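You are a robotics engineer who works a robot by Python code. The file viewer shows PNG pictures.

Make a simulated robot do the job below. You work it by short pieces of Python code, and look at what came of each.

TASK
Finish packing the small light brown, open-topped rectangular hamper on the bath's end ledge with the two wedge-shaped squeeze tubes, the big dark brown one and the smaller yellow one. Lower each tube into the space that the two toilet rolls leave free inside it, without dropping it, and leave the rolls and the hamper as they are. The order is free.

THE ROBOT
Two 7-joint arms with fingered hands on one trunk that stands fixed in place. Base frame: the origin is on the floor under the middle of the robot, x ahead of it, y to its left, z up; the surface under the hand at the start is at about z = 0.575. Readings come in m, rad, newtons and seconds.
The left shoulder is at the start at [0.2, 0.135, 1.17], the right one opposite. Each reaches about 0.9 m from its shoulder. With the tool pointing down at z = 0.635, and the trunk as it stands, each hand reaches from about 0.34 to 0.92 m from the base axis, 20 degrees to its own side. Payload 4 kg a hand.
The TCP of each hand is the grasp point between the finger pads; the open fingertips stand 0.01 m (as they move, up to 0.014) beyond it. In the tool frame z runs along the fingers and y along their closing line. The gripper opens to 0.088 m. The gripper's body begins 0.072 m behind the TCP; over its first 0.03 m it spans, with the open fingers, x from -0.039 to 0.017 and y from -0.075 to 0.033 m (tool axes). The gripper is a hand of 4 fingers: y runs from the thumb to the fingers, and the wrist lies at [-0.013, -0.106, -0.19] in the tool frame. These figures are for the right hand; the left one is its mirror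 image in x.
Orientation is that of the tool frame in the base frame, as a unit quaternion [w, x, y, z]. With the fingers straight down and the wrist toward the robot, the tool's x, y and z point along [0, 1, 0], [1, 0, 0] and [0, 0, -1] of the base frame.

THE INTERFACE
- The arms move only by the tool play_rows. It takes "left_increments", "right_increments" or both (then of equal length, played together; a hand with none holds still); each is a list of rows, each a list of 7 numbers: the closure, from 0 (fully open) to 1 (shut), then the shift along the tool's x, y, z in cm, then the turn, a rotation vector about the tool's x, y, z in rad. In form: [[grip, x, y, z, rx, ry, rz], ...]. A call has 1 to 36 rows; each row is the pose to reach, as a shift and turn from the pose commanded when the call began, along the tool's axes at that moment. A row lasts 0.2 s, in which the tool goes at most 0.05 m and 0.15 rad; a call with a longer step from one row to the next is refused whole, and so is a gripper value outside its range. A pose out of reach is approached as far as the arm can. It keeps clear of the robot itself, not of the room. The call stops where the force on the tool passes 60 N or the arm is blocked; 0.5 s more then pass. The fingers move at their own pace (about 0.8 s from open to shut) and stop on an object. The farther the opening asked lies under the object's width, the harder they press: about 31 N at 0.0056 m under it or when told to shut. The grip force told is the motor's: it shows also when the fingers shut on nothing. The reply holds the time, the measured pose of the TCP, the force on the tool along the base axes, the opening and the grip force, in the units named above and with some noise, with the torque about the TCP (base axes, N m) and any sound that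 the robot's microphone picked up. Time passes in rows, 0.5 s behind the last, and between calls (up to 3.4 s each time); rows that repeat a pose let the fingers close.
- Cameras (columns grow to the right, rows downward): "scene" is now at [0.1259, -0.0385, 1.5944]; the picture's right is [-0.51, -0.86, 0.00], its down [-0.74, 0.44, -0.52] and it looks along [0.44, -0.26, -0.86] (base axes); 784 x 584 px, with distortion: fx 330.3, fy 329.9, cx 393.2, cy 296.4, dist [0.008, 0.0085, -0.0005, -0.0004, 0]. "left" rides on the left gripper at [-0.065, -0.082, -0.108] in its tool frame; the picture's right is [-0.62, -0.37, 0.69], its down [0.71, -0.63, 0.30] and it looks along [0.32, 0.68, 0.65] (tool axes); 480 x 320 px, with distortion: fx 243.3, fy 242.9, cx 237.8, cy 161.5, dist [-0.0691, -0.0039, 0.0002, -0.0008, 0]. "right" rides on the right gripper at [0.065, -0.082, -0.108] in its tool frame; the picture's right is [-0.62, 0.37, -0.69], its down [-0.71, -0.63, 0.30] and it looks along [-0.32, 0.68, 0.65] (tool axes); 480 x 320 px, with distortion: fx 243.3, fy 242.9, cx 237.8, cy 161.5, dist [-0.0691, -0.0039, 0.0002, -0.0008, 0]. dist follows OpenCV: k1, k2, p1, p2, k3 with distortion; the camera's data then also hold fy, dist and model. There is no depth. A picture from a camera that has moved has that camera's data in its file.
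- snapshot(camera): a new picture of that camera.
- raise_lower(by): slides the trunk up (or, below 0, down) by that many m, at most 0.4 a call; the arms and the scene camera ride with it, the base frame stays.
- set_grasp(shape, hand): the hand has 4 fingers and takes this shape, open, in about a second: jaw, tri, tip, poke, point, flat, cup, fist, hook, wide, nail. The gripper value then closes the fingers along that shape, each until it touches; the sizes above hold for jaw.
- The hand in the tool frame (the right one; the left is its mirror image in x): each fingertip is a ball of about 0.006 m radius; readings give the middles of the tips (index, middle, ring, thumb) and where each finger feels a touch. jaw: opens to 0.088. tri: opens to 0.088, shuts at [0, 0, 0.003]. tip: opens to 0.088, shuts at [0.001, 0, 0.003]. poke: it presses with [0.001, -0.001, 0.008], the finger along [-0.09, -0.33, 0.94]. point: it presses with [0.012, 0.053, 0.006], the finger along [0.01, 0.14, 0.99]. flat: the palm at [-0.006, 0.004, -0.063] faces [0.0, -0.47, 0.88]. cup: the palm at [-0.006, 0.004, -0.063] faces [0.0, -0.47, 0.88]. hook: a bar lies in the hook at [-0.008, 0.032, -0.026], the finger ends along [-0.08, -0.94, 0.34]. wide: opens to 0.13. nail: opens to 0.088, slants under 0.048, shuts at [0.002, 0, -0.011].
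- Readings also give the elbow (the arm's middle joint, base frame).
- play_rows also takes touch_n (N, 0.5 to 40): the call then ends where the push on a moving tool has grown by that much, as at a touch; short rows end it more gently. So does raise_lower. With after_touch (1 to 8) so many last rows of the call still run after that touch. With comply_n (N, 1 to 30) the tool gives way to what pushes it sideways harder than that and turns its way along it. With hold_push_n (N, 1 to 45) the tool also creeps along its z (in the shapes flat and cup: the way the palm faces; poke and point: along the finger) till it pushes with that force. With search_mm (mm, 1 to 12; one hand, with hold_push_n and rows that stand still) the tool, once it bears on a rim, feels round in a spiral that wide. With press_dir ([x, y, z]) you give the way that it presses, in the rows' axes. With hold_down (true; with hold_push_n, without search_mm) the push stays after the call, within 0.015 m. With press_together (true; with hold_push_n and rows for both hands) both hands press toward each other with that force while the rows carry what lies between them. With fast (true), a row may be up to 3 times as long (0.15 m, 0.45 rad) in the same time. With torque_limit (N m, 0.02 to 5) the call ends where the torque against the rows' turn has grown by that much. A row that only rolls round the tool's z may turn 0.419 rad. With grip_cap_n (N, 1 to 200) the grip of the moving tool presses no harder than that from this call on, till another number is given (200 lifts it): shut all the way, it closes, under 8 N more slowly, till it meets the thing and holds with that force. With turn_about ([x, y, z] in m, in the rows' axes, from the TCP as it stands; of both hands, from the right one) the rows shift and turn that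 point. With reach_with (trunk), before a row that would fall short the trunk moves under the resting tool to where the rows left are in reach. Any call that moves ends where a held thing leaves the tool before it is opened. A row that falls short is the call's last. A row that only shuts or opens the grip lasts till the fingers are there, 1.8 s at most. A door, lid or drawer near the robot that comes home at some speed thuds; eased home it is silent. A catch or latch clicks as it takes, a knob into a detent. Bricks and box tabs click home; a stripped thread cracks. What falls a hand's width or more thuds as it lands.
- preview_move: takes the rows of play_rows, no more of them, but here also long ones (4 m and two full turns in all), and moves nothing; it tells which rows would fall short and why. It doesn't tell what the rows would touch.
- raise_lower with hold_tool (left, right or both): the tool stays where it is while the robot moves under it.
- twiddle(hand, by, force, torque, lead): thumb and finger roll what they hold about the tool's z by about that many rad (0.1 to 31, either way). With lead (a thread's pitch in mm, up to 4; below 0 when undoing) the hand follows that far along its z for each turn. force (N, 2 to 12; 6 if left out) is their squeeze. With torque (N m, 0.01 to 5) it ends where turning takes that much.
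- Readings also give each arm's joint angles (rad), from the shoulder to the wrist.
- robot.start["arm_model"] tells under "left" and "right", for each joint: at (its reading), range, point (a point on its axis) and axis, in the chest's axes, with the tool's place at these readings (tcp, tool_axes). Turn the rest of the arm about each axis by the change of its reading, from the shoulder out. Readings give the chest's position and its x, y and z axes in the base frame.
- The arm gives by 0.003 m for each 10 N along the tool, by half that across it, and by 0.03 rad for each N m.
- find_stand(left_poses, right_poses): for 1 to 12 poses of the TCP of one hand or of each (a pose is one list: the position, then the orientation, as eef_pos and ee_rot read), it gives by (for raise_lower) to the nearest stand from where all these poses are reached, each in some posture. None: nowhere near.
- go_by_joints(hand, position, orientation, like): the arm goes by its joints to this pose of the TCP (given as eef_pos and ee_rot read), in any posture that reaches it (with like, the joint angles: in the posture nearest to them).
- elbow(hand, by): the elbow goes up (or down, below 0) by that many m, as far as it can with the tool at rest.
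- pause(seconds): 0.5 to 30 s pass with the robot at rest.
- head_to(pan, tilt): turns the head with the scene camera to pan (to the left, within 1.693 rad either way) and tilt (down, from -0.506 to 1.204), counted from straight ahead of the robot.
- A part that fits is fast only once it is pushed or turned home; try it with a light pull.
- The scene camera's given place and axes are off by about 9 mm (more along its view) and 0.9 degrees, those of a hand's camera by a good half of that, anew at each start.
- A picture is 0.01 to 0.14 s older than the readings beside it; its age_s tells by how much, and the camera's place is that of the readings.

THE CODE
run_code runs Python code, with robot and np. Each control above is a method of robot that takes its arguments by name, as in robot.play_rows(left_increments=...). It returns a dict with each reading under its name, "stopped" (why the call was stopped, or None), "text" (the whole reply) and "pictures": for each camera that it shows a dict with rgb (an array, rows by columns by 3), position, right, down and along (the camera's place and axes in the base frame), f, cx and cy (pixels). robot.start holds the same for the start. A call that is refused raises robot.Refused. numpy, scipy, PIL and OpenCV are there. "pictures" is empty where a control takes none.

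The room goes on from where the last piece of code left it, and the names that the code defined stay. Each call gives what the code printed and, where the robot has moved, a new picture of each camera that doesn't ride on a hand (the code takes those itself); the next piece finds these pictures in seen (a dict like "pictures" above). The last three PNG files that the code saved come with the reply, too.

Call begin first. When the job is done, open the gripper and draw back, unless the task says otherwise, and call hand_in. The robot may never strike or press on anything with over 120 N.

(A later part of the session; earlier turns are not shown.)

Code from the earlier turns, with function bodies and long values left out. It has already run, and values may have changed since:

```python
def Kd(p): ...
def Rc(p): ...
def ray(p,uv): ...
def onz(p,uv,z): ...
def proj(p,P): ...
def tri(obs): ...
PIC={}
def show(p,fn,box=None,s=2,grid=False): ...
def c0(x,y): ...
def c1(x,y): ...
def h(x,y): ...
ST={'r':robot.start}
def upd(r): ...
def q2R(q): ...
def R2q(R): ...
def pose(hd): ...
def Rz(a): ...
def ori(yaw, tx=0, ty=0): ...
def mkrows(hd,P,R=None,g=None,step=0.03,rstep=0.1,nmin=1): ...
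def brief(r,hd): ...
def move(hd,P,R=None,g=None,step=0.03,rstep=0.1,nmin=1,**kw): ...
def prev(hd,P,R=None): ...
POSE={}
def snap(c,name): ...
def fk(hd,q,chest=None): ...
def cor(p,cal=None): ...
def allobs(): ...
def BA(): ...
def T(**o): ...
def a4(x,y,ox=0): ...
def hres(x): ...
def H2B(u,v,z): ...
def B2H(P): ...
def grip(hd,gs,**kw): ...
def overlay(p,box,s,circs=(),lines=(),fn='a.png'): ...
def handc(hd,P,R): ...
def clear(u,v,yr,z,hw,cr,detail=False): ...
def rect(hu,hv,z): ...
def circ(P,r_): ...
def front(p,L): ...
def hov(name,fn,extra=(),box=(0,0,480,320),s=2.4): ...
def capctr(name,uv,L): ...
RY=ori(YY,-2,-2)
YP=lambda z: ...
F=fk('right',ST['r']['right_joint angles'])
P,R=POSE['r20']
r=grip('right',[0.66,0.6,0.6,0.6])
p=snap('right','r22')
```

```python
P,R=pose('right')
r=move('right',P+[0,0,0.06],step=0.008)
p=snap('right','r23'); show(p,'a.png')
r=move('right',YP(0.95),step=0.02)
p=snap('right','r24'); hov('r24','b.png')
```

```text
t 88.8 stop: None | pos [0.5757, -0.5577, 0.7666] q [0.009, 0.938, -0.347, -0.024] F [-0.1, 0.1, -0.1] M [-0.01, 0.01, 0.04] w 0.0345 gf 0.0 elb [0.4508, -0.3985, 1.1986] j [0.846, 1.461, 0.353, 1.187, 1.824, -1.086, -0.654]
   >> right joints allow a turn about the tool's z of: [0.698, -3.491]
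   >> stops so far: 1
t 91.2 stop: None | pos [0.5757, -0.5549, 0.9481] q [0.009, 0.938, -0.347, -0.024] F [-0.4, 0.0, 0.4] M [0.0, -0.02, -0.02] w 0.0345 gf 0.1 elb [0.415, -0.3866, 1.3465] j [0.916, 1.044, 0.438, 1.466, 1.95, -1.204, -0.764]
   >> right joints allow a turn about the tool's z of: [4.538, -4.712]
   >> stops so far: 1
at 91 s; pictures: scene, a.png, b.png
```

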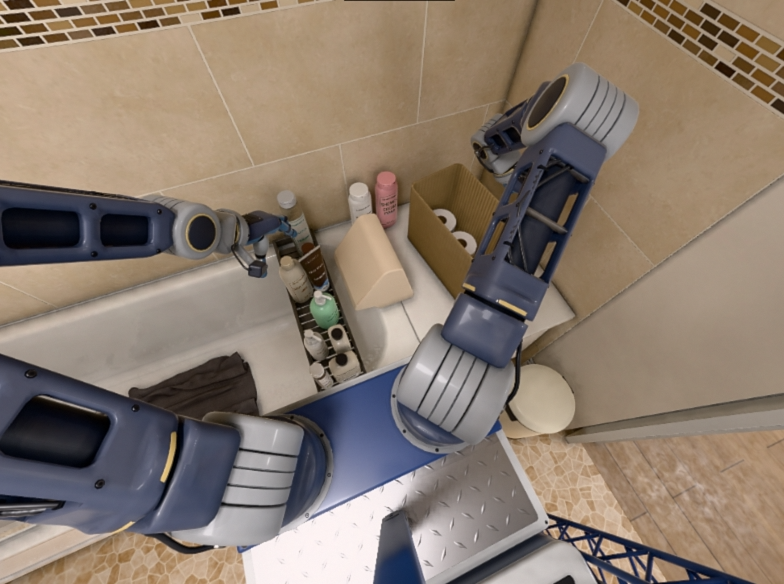

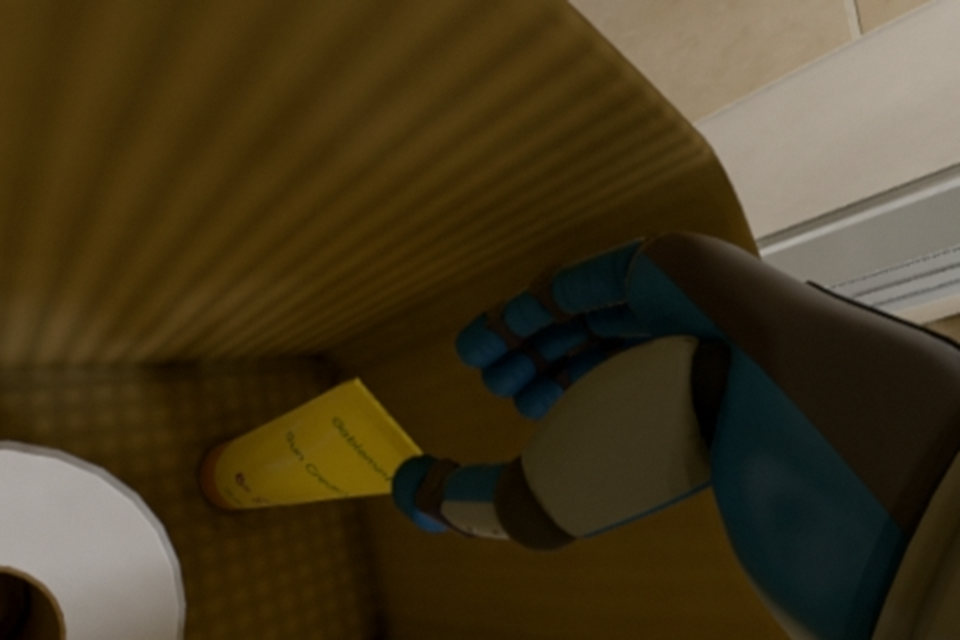

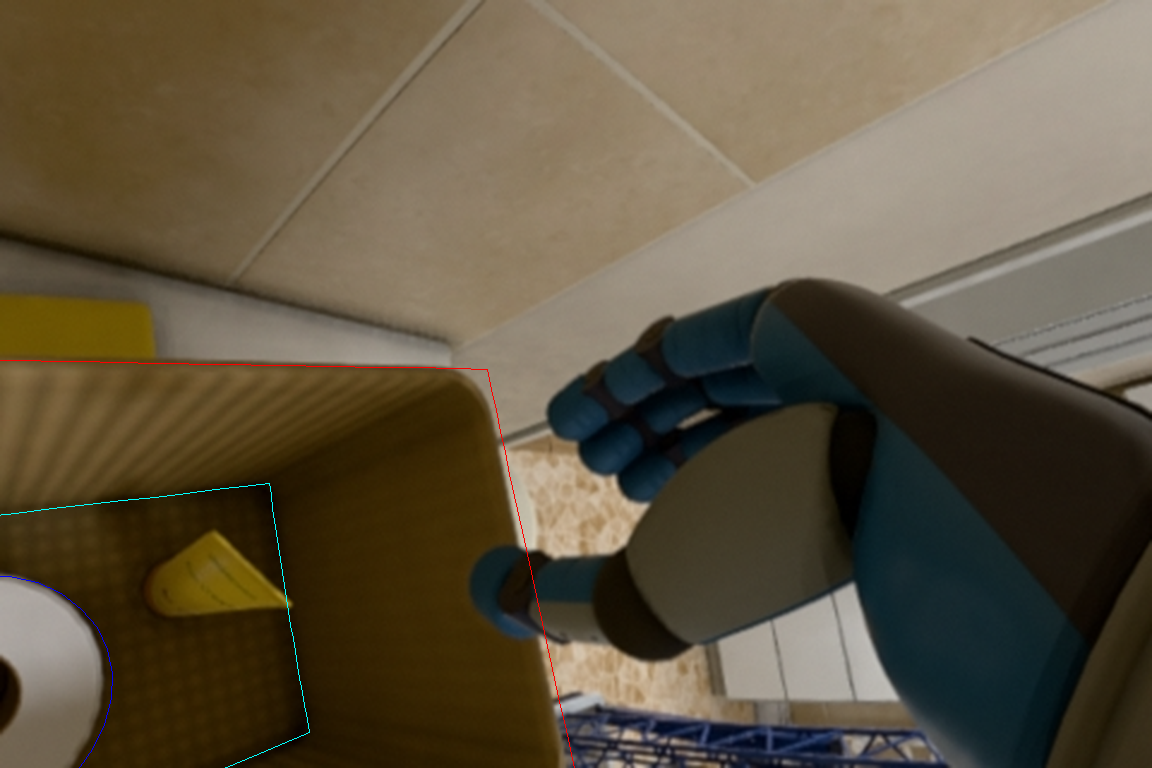

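```python
print('screen foot',T(r8=(490,88),r9=(490,45),r10=(503,175),r11=(523,168)))
print(fk('left',[1.281, 0.972, 1.412, 2.461, -0.817, 0.44, -0.674],chest=np.array([0.2014,0,1.171]))[2])
r=move('left',[0.62,0.06,1.14],ori(-28),step=0.02,rstep=0.06)
if r['left_elbow'][1]<0.28:
    r=move('left',[0.66,0.12,1.18],ori(-15),step=0.02,rstep=0.06)
p=snap('left','l3'); show(p,'a.png')
```

```text
screen foot (array([0.3715, 0.4628, 0.5955]), [[0.2, -0.2], [-0.1, -0.2], [-0.2, 0.3], [-0.0, 0.1]])
[[0.2    0.1355 1.0216]
 [0.2    0.1355 1.1716]
 [0.2255 0.2211 1.2325]
 [0.321  0.4135 1.3698]
 [0.3982 0.3507 1.326 ]
 [0.4912 0.1901 1.2129]
 [0.5001 0.1488 1.1571]]
t 92.7 stop: None | pos [0.6191, 0.0586, 1.1407] q [-0.001, 0.858, 0.513, -0.001] F [-0.6, -0.2, 0.2] M [-0.04, -0.02, -0.03] w 0.0875 gf 0.0 elb [0.3019, 0.2261, 1.5322] j [0.993, 0.337, 1.192, 2.264, -0.463, 0.155, 0.024]
   >> left joints allow a turn about the tool's z of: [3.491, -0.175]
   >> stops so far: 1
t 94.1 stop: None | pos [0.6617, 0.1218, 1.1806] q [-0.001, 0.793, 0.61, 0.001] F [-1.1, 0.1, 0.2] M [0.03, -0.02, 0.01] w 0.0875 gf 0.1 elb [0.2884, 0.2262, 1.5332] j [1.051, 0.305, 1.138, 2.107, -0.405, 0.286, 0.07]
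   >> left joints allow a turn about the tool's z of: [3.316, -3.665]
   >> stops so far: 1
at 94 s; pictures: scene, a.png
```

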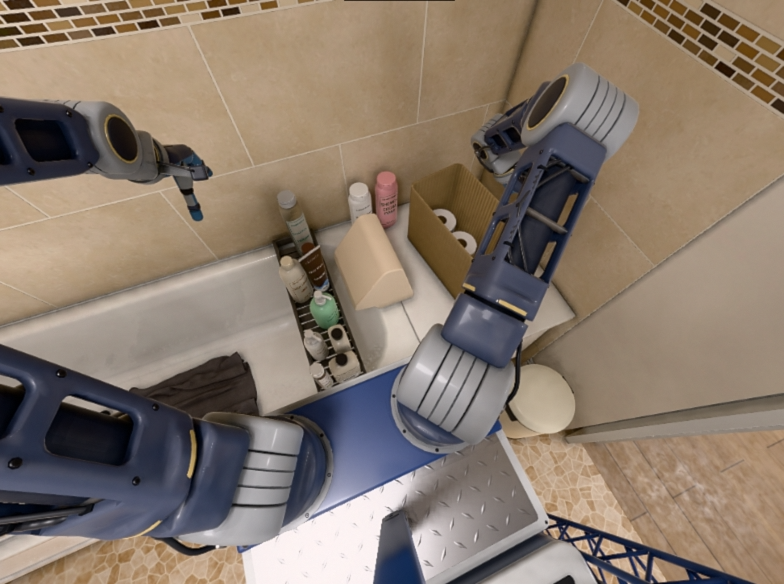

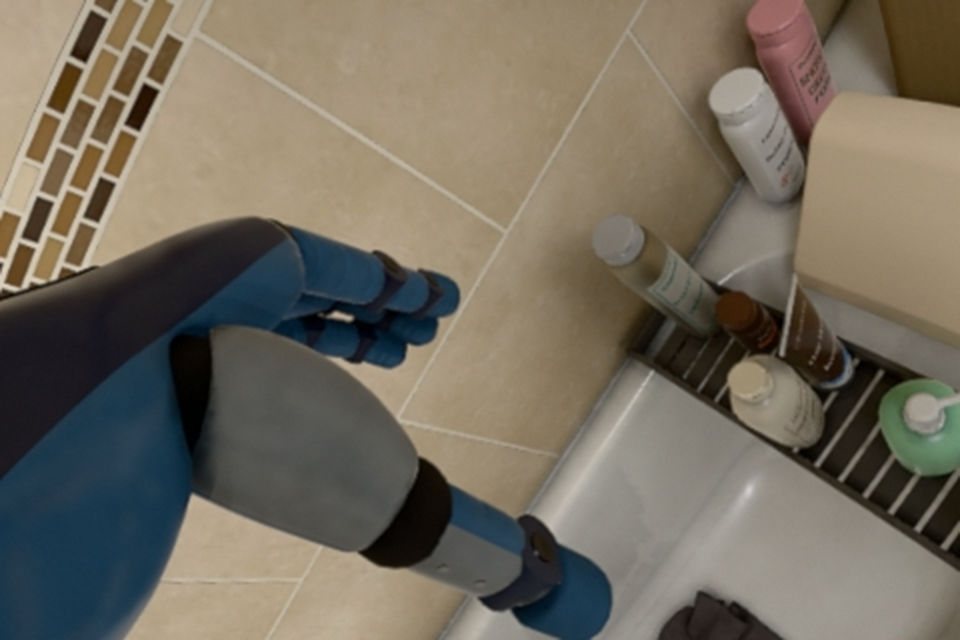

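```python
r=move('right',[0.58,-0.52,1.0],ori(-70),g=0.45,step=0.025,rstep=0.1)
r=move('right',[0.62,-0.35,1.0],ori(-10),step=0.025,rstep=0.1)
r=move('right',[0.70,-0.12,0.94],ori(24),step=0.025,rstep=0.1)
p=snap('right','r25'); show(p,'a.png')
```

```text
t 96.6 stop: None | pos [0.5779, -0.5185, 1.0008] q [0.003, 0.985, 0.174, 0.0] F [-0.3, 0.0, -0.6] M [-0.01, 0.01, 0.03] w 0.0476 gf 0.0 elb [0.3369, -0.3609, 1.4435] j [1.094, 0.73, 0.482, 1.977, 1.286, -0.574, -1.031]
   >> right joints allow a turn about the tool's z of: [5.585, -4.014]
   >> stops so far: 1
t 99.3 stop: None | pos [0.6229, -0.3523, 1.0014] q [0.001, 0.765, 0.644, 0.0] F [0.0, -0.3, 0.1] M [-0.04, 0.03, -0.02] w 0.0476 gf 0.1 elb [0.317, -0.3684, 1.4461] j [1.197, 0.728, 0.745, 2.192, 0.564, -0.262, -1.157]
   >> right joints allow a turn about the tool's z of: [6.283, -3.665]
   >> stops so far: 1
t 102.0 stop: None | pos [0.6984, -0.1194, 0.9407] q [-0.003, 0.545, 0.839, 0.001] F [-0.8, 0.3, -0.6] M [-0.01, -0.05, 0.0] w 0.0476 gf 0.2 elb [0.4559, -0.3113, 1.3805] j [0.684, 0.953, 0.733, 2.07, 0.513, -0.286, -1.304]
   >> right joints allow a turn about the tool's z of: [6.283, -3.491]
   >> stops so far: 1
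at 102 s; pictures: scene, a.png
```

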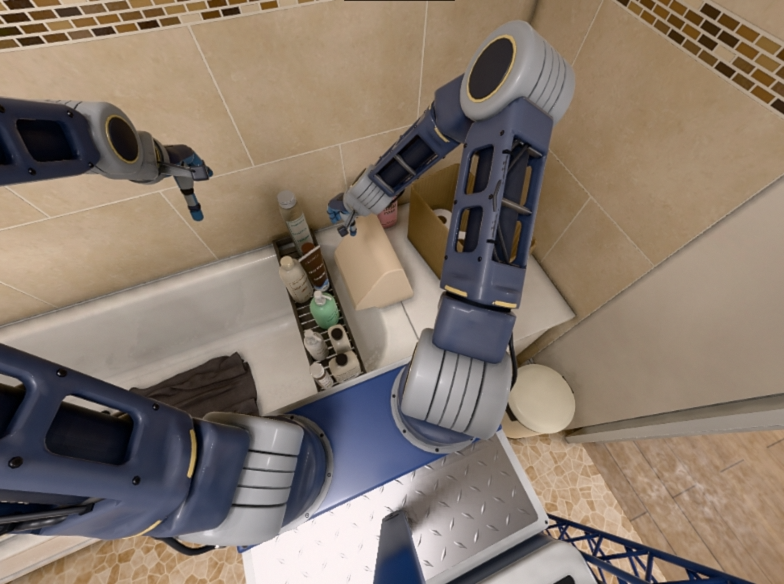

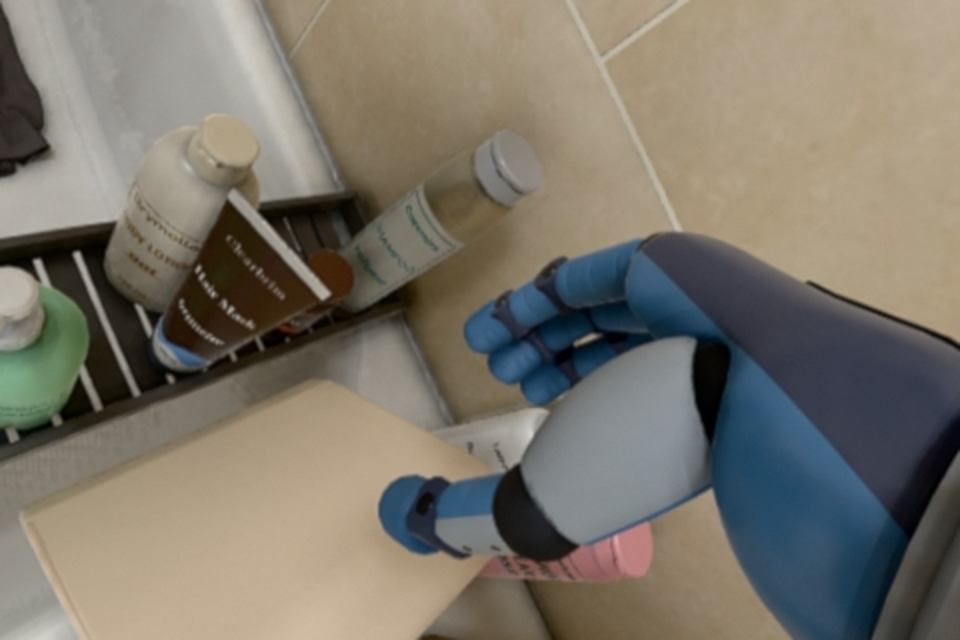

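```python
r=move('right',[0.75,-0.01,0.92],ori(24),step=0.02)
p=snap('right','r26'); show(p,'a.png')
r=move('right',[0.75,-0.01,0.85],ori(24),step=0.015)
p=snap('right','r27'); show(p,'b.png')
show(PIC['r25'],'c.png',(50,50,200,200),7)
```

```text
t 103.8 stop: None | pos [0.7509, -0.0111, 0.9199] q [0.001, 0.545, 0.838, 0.002] F [-0.8, -0.7, -0.5] M [-0.02, 0.0, -0.02] w 0.0476 gf 0.2 elb [0.5148, -0.2157, 1.3571] j [0.319, 1.026, 0.63, 1.848, 0.712, -0.325, -1.293]
   >> right joints allow a turn about the tool's z of: [6.109, -2.967]
   >> stops so far: 1
t 105.1 stop: None | pos [0.7487, -0.0084, 0.8486] q [0.001, 0.545, 0.839, -0.002] F [-0.1, 0.6, 0.3] M [0.01, -0.03, -0.02] w 0.0476 gf 0.0 elb [0.5367, -0.2311, 1.2887] j [0.34, 1.23, 0.663, 1.777, 0.597, -0.424, -1.307]
   >> right joints allow a turn about the tool's z of: [3.142, -2.618]
   >> stops so far: 1
at 105 s; pictures: scene, a.png, b.png, c.png
```

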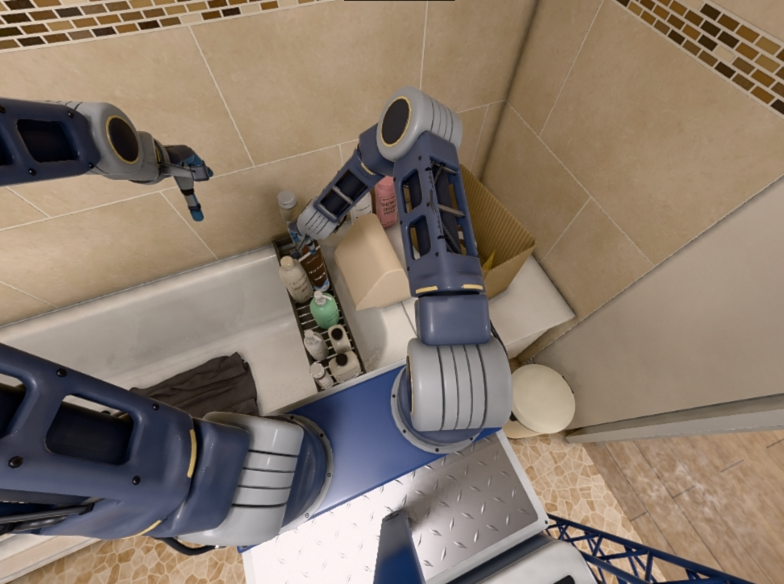

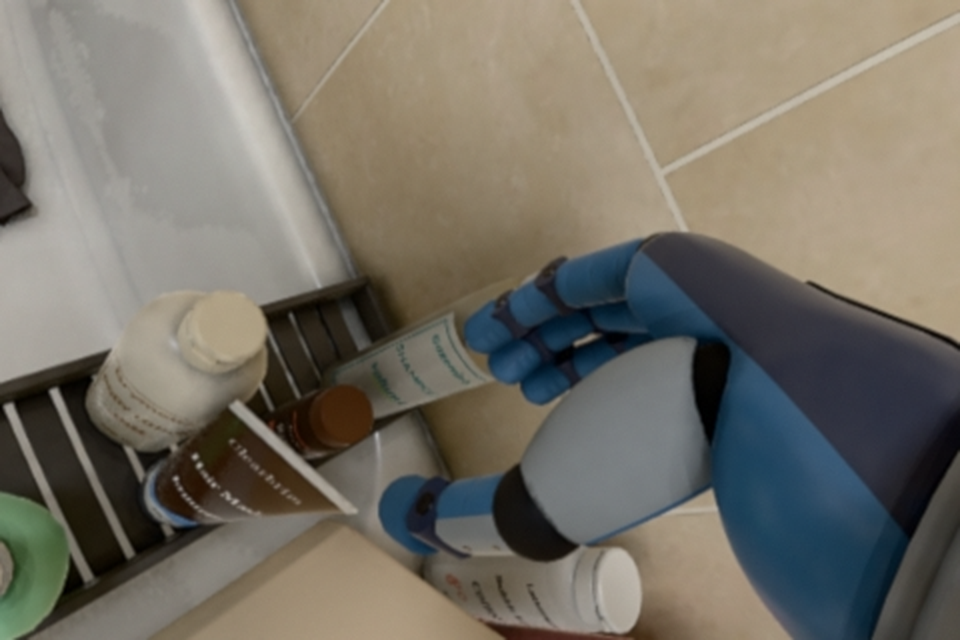

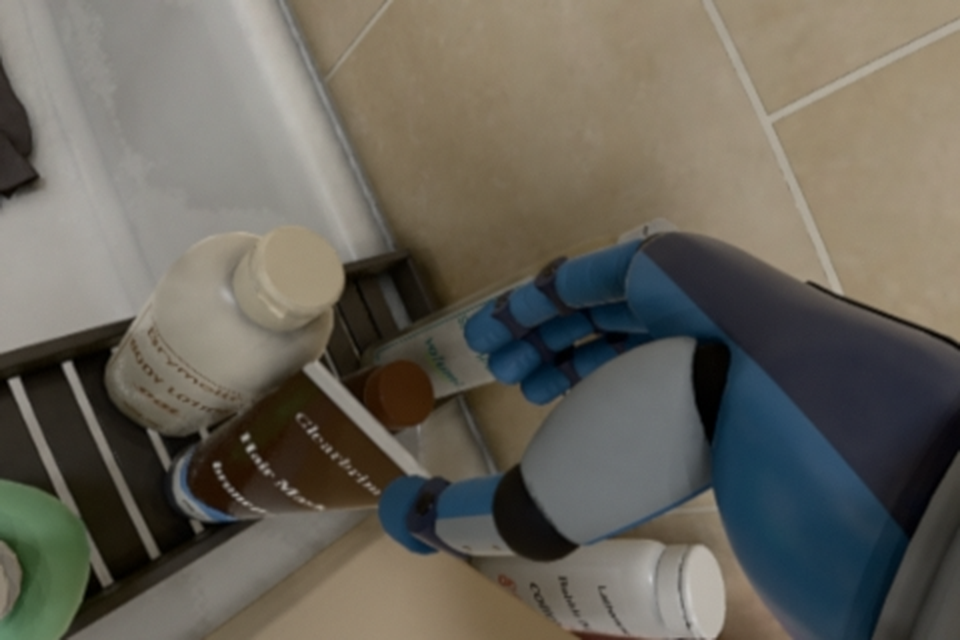

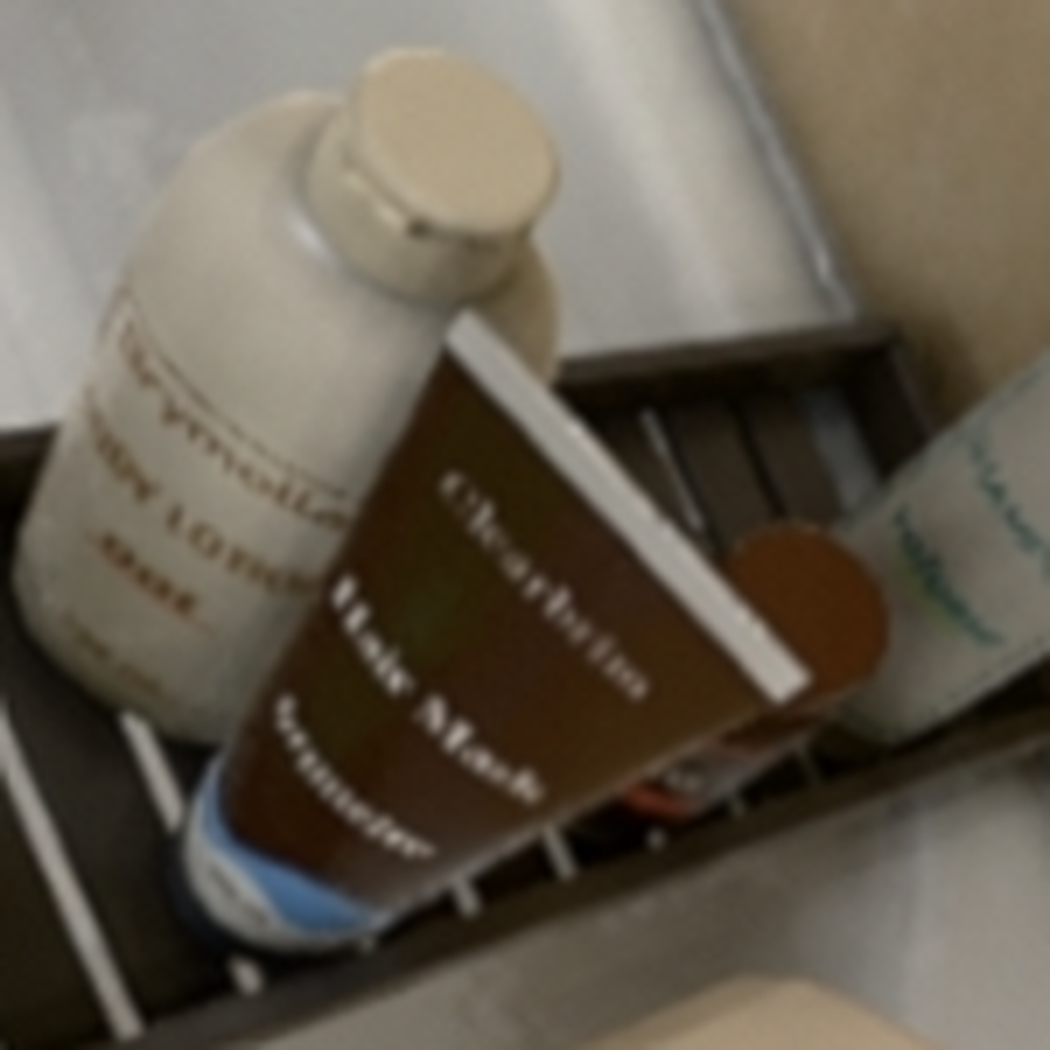

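```python
bl=T(r25=(233.4,188.5),r26=(238,400),r27=(316,361),r16=(541,216),l3=(780,356),r9=(749,579)); print(bl)
br=T(r25=(331,293.5),r26=(358,512),r6=(521,224),l3=(796,273)); print(br)
c=(bl[0]+br[0])/2; d=bl[0]-br[0]; print(c,np.linalg.norm(d),np.degrees(np.arctan2(d[1],d[0]))-90)
print('cream',T(r25=(229,140),r26=(229,326),r27=(304,266),l3=(748,380)))
print('amber',T(r25=(328,275),r26=(346,415),r27=(404,393),l3=(734,311)))
print('base',T(r25=(181,343),r26=(173,492),r27=(203,482)))
BC=c; BYAW=np.degrees(np.arctan2(d[1],d[0]))-90
hov('r26','a.png',[(circ(np.array([c[0],c[1],0.585]),0.021),'white'),(circ(np.array([c[0],c[1],0.61]),0.025),'lime')],box=(30,130,230,290),s=5)
hov('r25','b.png',[(circ(np.array([c[0],c[1],0.585]),0.021),'white'),(circ(np.array([c[0],c[1],0.61]),0.025),'lime')],box=(30,50,230,210),s=5)
```

```text
(array([0.7324, 0.0254, 0.809 ]), [[-0.5, -0.5], [-0.5, -0.2], [3.4, 0.7], [-1.4, -0.5], [-0.2, -1.0], [0.4, -0.2]])
(array([ 0.7596, -0.0466,  0.8117]), [[-0.8, 0.2], [0.2, 0.7], [0.2, -0.1], [-0.6, 0.0]])
[ 0.746  -0.0106  0.8104] 0.07699220539037505 20.653001580401437
cream (array([0.746 , 0.0593, 0.8019]), [[-0.7, -0.5], [-0.3, -0.9], [0.9, 2.1], [-0.3, -0.0]])
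amber (array([ 0.8402, -0.0101,  0.7049]), [[-0.3, 0.1], [-1.2, -1.3], [0.4, 0.5], [-0.0, -0.9]])
base (array([ 0.7417, -0.0102,  0.6079]), [[-1.9, 0.2], [0.1, -0.9], [2.3, 0.4]])
at 105 s; pictures: a.png, b.png
```

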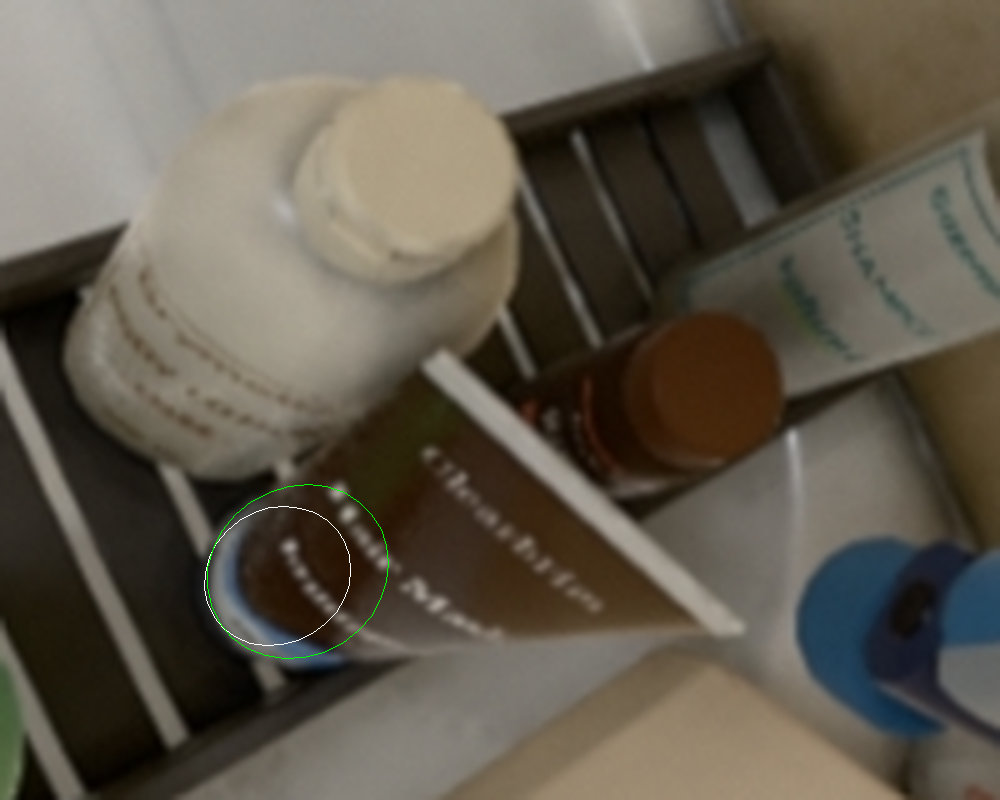

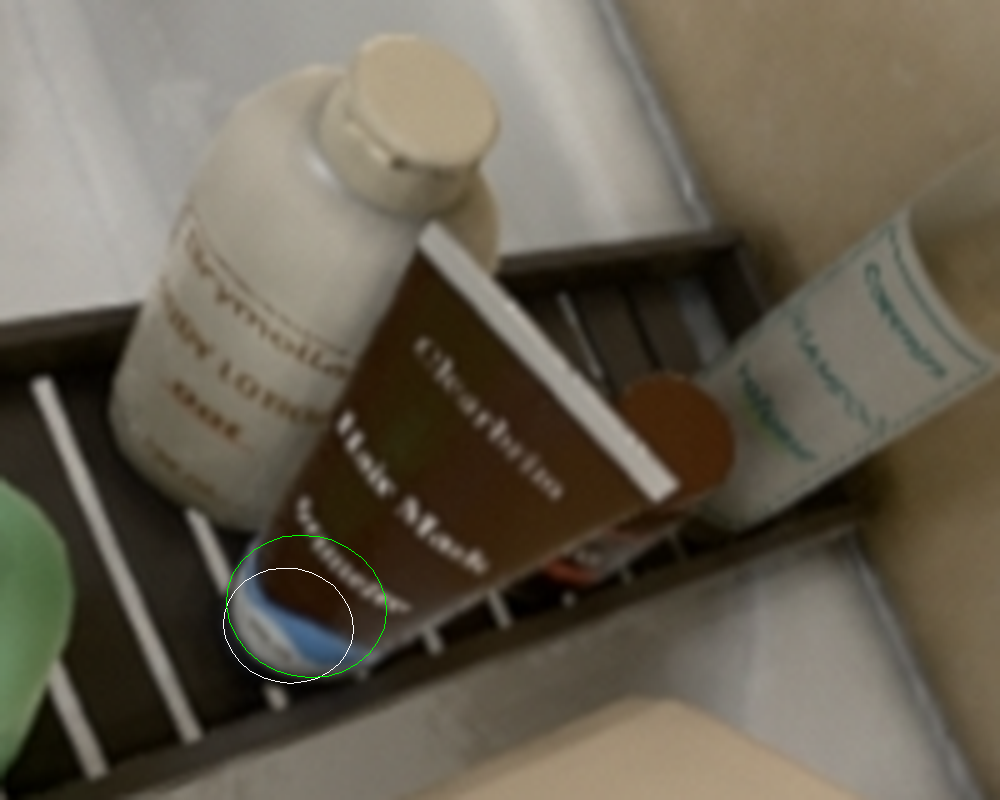

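```python
RB=ori(BYAW); G=np.array([BC[0],BC[1],0])+RB@[0.002,0,0]
r=move('right',G+[0,0,0.825],RB,step=0.008,rstep=0.03)
p=snap('right','r28'); show(p,'a.png'); print(proj(cor(p),[bl[0],br[0]])*2)
r=move('right',G+[0,0,0.780],RB,step=0.008,rstep=0.03,touch_n=3)
p=snap('right','r29'); show(p,'b.png'); print(proj(cor(p),[bl[0],br[0]])*2); print(G,POSE['r29'][0])
p=snap('left','l4'); show(p,'c.png',(280,60,480,260),5)
```

```text
t 106.0 stop: None | pos [0.7451, -0.0081, 0.8269] q [-0.001, 0.569, 0.822, 0.0] F [-0.6, 0.7, -0.5] M [-0.02, 0.0, 0.07] w 0.0476 gf 0.0 elb [0.5422, -0.2323, 1.2649] j [0.344, 1.299, 0.677, 1.766, 0.56, -0.499, -1.258]
   >> right joints allow a turn about the tool's z of: [2.967, -2.443]
   >> stops so far: 1
[[364.4816 351.1324]
 [518.3268 499.2948]]
t 108.3 stop: None | pos [0.7473, -0.0106, 0.7787] q [-0.001, 0.569, 0.822, 0.0] F [-0.4, -0.6, -0.8] M [0.03, 0.0, -0.01] w 0.0476 gf 0.0 elb [0.5498, -0.2338, 1.2193] j [0.346, 1.421, 0.672, 1.686, 0.48, -0.515, -1.257]
   >> right joints allow a turn about the tool's z of: [2.618, -2.094]
   >> stops so far: 1
[[461.3371 291.1081]
 [632.2863 482.5939]]
[ 0.7453 -0.0087  0.    ] [ 0.7473 -0.0106  0.7787]
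at 108 s; pictures: scene, a.png, b.png, c.png
```

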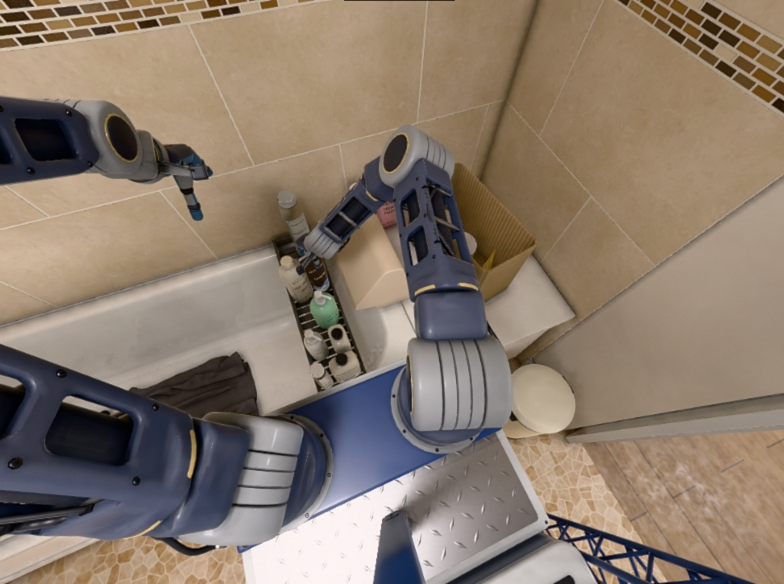

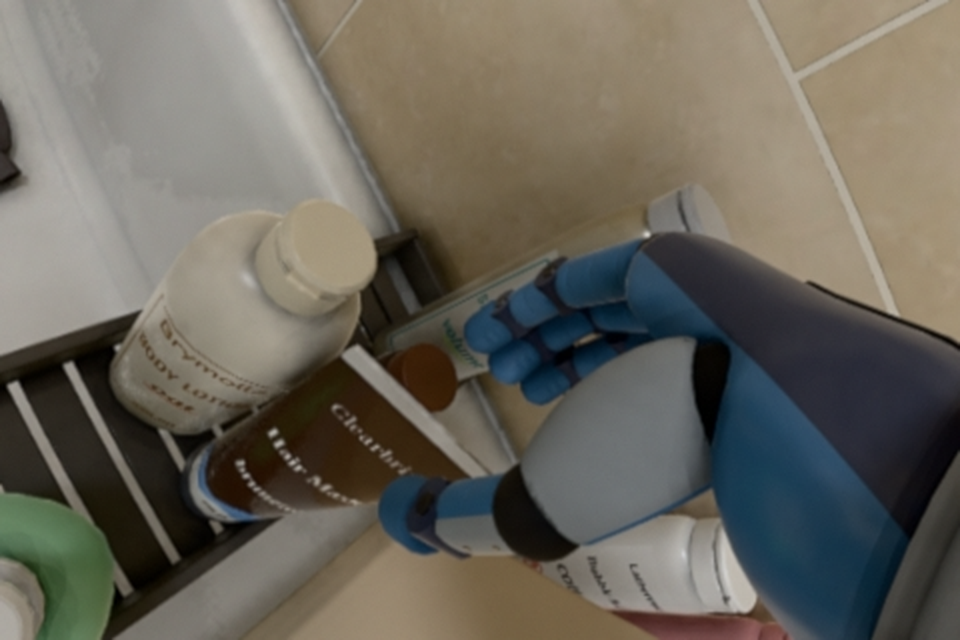

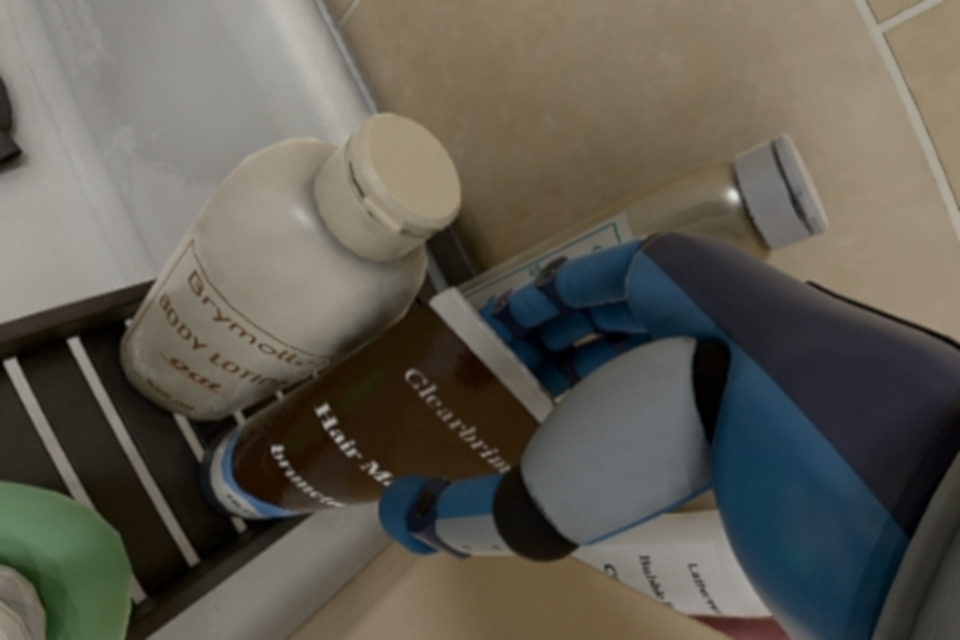

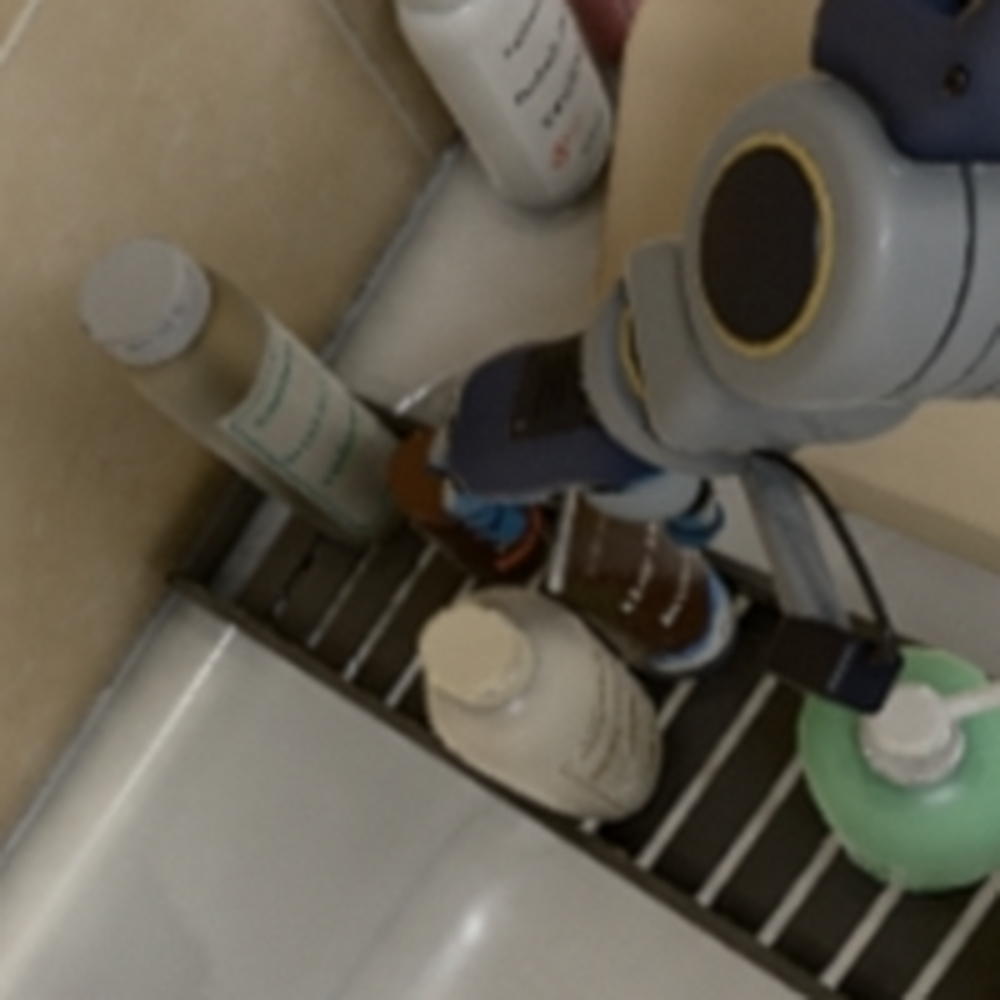

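```python
b2=T(r25=(233.4,188.5),r26=(238,400),r27=(316,361),r28=(358,345),r29=(453,287)); print(b2)
P,R=pose('right'); print('corner in tool',(b2[0]-P)@R)
o,v=ray(cor(PIC['r29']),h(453,287)); 
for z in (0.806,0.809,0.812): print(z,((o+v*(z-o[2])/v[2])-P)@R)
X=(onz(cor(PIC['r29']),h(453,287),0.809)-P)@R
dx=X[0]-0.0385+0.002; dy=X[1]; print(dx,dy)
dx=float(np.clip(dx,-.005,.005)); dy=float(np.clip(dy,-.003,.003))
r=move('right',P+R@[dx,dy,-0.001],nmin=3)
r=grip('right',[0.55,0.62,0.7],grip_cap_n=7)
r=grip('right',[0.8,0.9,1,1,1],grip_cap_n=7)
p=snap('right','r30'); show(p,'a.png')
```

```text
(array([0.7343, 0.0269, 0.8048]), [[-0.8, -0.0], [-0.9, -1.7], [1.8, -0.7], [1.0, 1.8], [-0.5, 1.4]])
corner in tool [ 0.0397  0.001  -0.0261]
0.806 [ 0.0404  0.0006 -0.0272]
0.809 [ 0.0415 -0.0026 -0.0302]
0.812 [ 0.0426 -0.0058 -0.0332]
0.004972102973693068 -0.0025748451142059373
t 109.2 stop: None | pos [0.7417, -0.0064, 0.7813] q [-0.001, 0.569, 0.822, 0.0] F [0.4, -0.2, 0.2] M [-0.04, -0.02, 0.05] w 0.0476 gf 0.1 elb [0.5481, -0.2327, 1.2213] j [0.342, 1.417, 0.677, 1.703, 0.478, -0.531, -1.25]
   >> right joints allow a turn about the tool's z of: [2.793, -2.269]
   >> stops so far: 1
t 111.7 stop: None | pos [0.7417, -0.0066, 0.7812] q [-0.001, 0.569, 0.822, 0.0] F [0.2, -0.8, -0.3] M [-0.01, 0.0, 0.02] w 0.0264 gf 0.1 elb [0.5481, -0.2327, 1.2213] j [0.342, 1.417, 0.677, 1.703, 0.478, -0.531, -1.25]
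   >> left_mean force: [-0.18, -0.02, 0.07]
   >> right_mean force: [-0.08, -0.19, 0.14]
   >> right joints allow a turn about the tool's z of: [2.793, -2.269]
   >> stops so far: 1
[[0.0051, 0.0194, 0.0041], [-0.0088, 0.0193, 0.0031], [-0.0233, 0.0202, 0.0005], [0.0, -0.0195, 0.0021]]
t 113.6 stop: None | pos [0.7419, -0.0066, 0.7816] q [-0.001, 0.569, 0.822, 0.0] F [1.4, 0.7, 0.6] M [0.01, 0.02, 0.0] w 0.0108 gf 7.3 elb [0.5468, -0.2322, 1.221] j [0.342, 1.417, 0.677, 1.703, 0.478, -0.531, -1.25]
   >> left_mean force: [-0.06, 0.12, 0.06]
   >> right_mean force: [0.28, 0.23, 0.59]
   >> right_touch: [[0.0052, 0.0062, 0.0045], [-0.0091, 0.0058, 0.0041], [-0.0231, 0.003, 0.0012], [-0.0002, -0.0037, 0.0015]]
   >> right joints allow a turn about the tool's z of: [2.793, -2.269]
   >> stops so far: 1
[[0.004, 0.0103, 0.0034], [-0.0091, 0.0104, 0.003], [-0.0224, 0.0093, 0.0], [0.0013, -0.0083, 0.0005]]
at 114 s; pictures: scene, a.png
```

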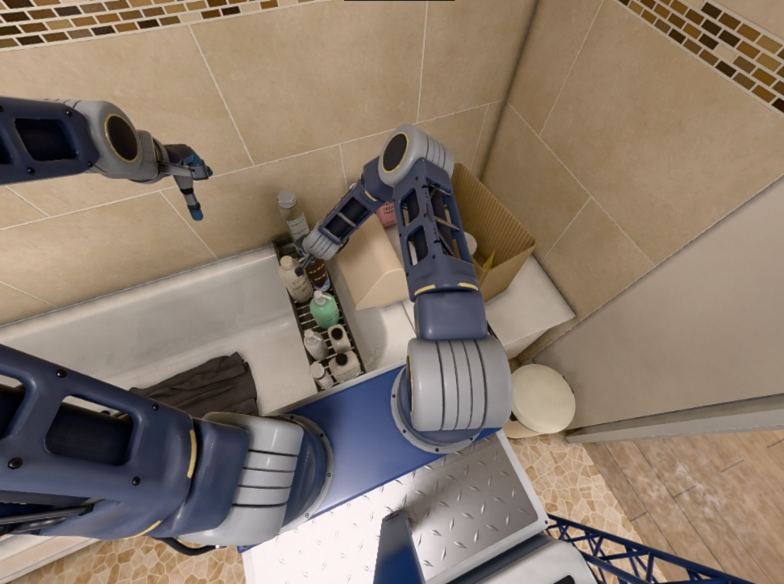

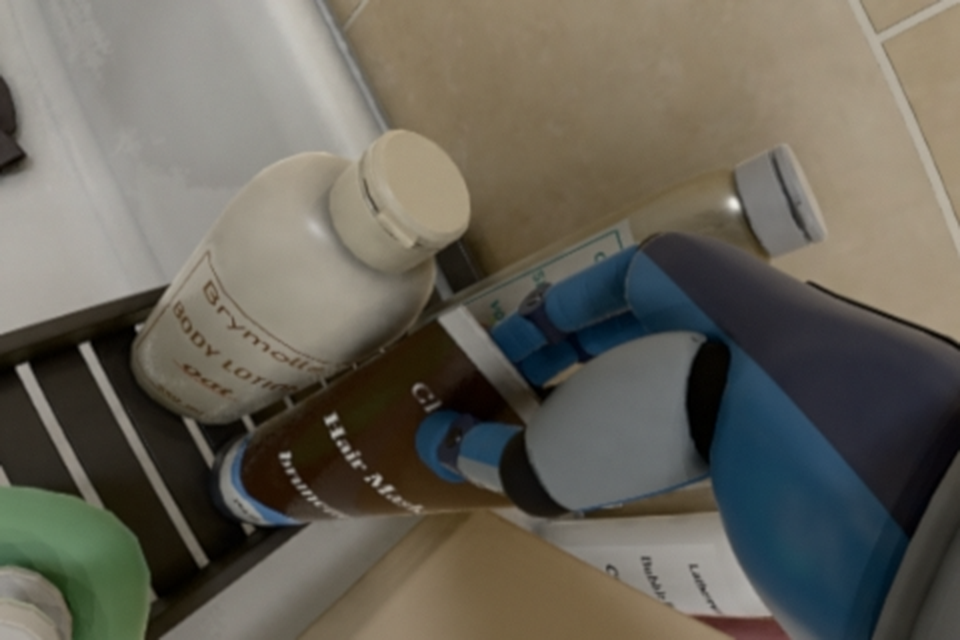

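```python
r=grip('right',[1,1,1],grip_cap_n=18)
p0,R_=pose('right')
r=move('right',p0+[0,0,0.035],step=0.005)
r=upd(robot.pause(seconds=1.5)); brief(r,'right')
p=snap('right','r31'); show(p,'a.png')
```

```text
t 114.4 stop: None | pos [0.742, -0.0066, 0.7816] q [0.0, 0.569, 0.822, 0.0] F [-0.4, 0.0, 0.9] M [0.05, -0.02, 0.01] w 0.0089 gf 18.0 elb [0.5438, -0.2307, 1.2233] j [0.344, 1.417, 0.677, 1.703, 0.476, -0.531, -1.25]
   >> left_mean force: [0.15, -0.16, 0.11]
   >> right_mean force: [0.79, -0.14, 1.08]
   >> right_touch: [[0.0057, 0.0069, 0.0041], [-0.0083, 0.0055, 0.0033], [-0.0231, 0.004, 0.0002], [0.0005, -0.004, 0.0018]]
   >> right joints allow a turn about the tool's z of: [2.793, -2.269]
   >> stops so far: 1
[[0.0058, 0.0095, 0.0033], [-0.0091, 0.0104, 0.003], [-0.0224, 0.0093, 0.0], [0.0007, -0.0084, 0.0012]]
t 116.5 stop: None | pos [0.7424, -0.0054, 0.8146] q [-0.001, 0.569, 0.822, 0.0] F [0.3, 0.3, -1.8] M [0.04, -0.02, 0.02] w 0.0085 gf 18.0 elb [0.5397, -0.2349, 1.2564] j [0.349, 1.33, 0.688, 1.765, 0.541, -0.52, -1.264]
   >> right_touch: [[0.0061, 0.0059, 0.004], [-0.0078, 0.0065, 0.0022], [-0.0226, 0.0038, 0.0007], [0.0002, -0.004, 0.0021]]
   >> right joints allow a turn about the tool's z of: [2.967, -2.443]
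   >> stops so far: 1
t 118.0 stop: None | pos [0.7423, -0.0054, 0.8144] q [-0.001, 0.569, 0.822, 0.0] F [0.1, 0.7, -1.9] M [-0.01, -0.02, -0.02] w 0.0083 gf 18.4 elb [0.5397, -0.2349, 1.2564] j [0.349, 1.33, 0.688, 1.763, 0.541, -0.52, -1.264]
   >> left_mean force: [0.05, 0.0, 0.09]
   >> right_mean force: [0.12, -0.01, -2.37]
   >> right_touch: [[0.0055, 0.0062, 0.0045], [-0.0085, 0.0063, 0.0026], [-0.0229, 0.0039, 0.0006], [0.0004, -0.0036, 0.0021]]
   >> stops so far: 1
at 118 s; pictures: scene, a.png
```

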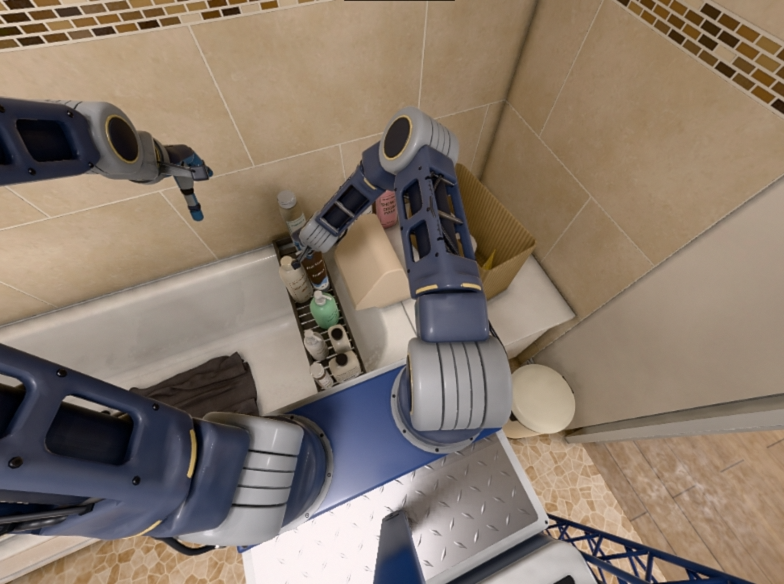

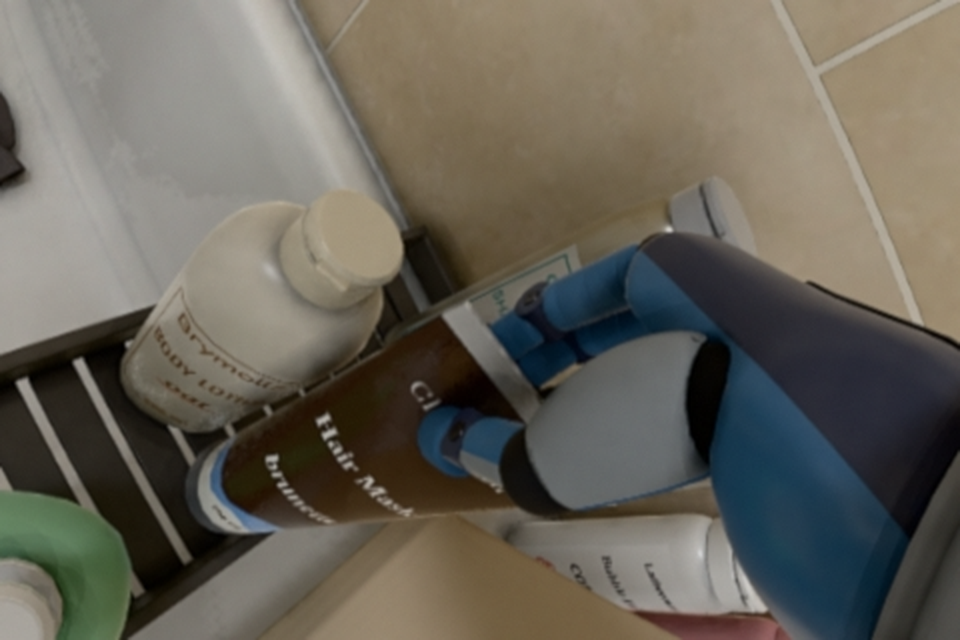

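```python
print('cushion top',T(r0=(261,108),r1=(197,148),r5=(253,272)))
p0,R_=pose('right')
r=move('right',[0.746,-0.016,0.90],step=0.008)
p=snap('right','r32'); show(p,'a.png')
r=move('right',[0.74,-0.03,1.03],step=0.012)
p=snap('right','r33'); show(p,'b.png')
p=snap('left','l5'); show(p,'c.png')
```

```text
cushion top (array([ 0.5971, -0.249 ,  0.8023]), [[2.8, 2.4], [-0.6, -0.0], [-1.7, -3.1]])
t 120.5 stop: None | pos [0.7466, -0.0167, 0.9023] q [-0.001, 0.569, 0.822, 0.0] F [0.8, 0.5, -2.2] M [0.01, 0.02, -0.02] w 0.0089 gf 17.8 elb [0.5184, -0.2292, 1.3393] j [0.353, 1.082, 0.668, 1.862, 0.709, -0.41, -1.288]
   >> right_touch: [[0.0025, 0.0079, 0.003], [-0.0099, 0.0047, 0.0028], [-0.0223, 0.0031, 0.0016], [0.0004, -0.0035, 0.0014]]
   >> right joints allow a turn about the tool's z of: [6.109, -3.142]
   >> stops so far: 1
t 123.2 stop: None | pos [0.7389, -0.0291, 1.0284] q [-0.001, 0.569, 0.822, 0.0] F [0.1, 0.2, -1.1] M [-0.01, 0.0, 0.02] w 0.0093 gf 17.4 elb [0.4462, -0.171, 1.4543] j [0.215, 0.668, 0.443, 1.941, 1.044, -0.098, -1.375]
   >> right_touch: [[0.0027, 0.0061, 0.003], [-0.0086, 0.0045, 0.0029], [-0.023, 0.0032, 0.0009], [-0.0011, -0.0038, 0.0018]]
   >> right joints allow a turn about the tool's z of: [1.396, -3.316]
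   >> stops so far: 1
at 123 s; pictures: scene, a.png, b.png, c.png
```

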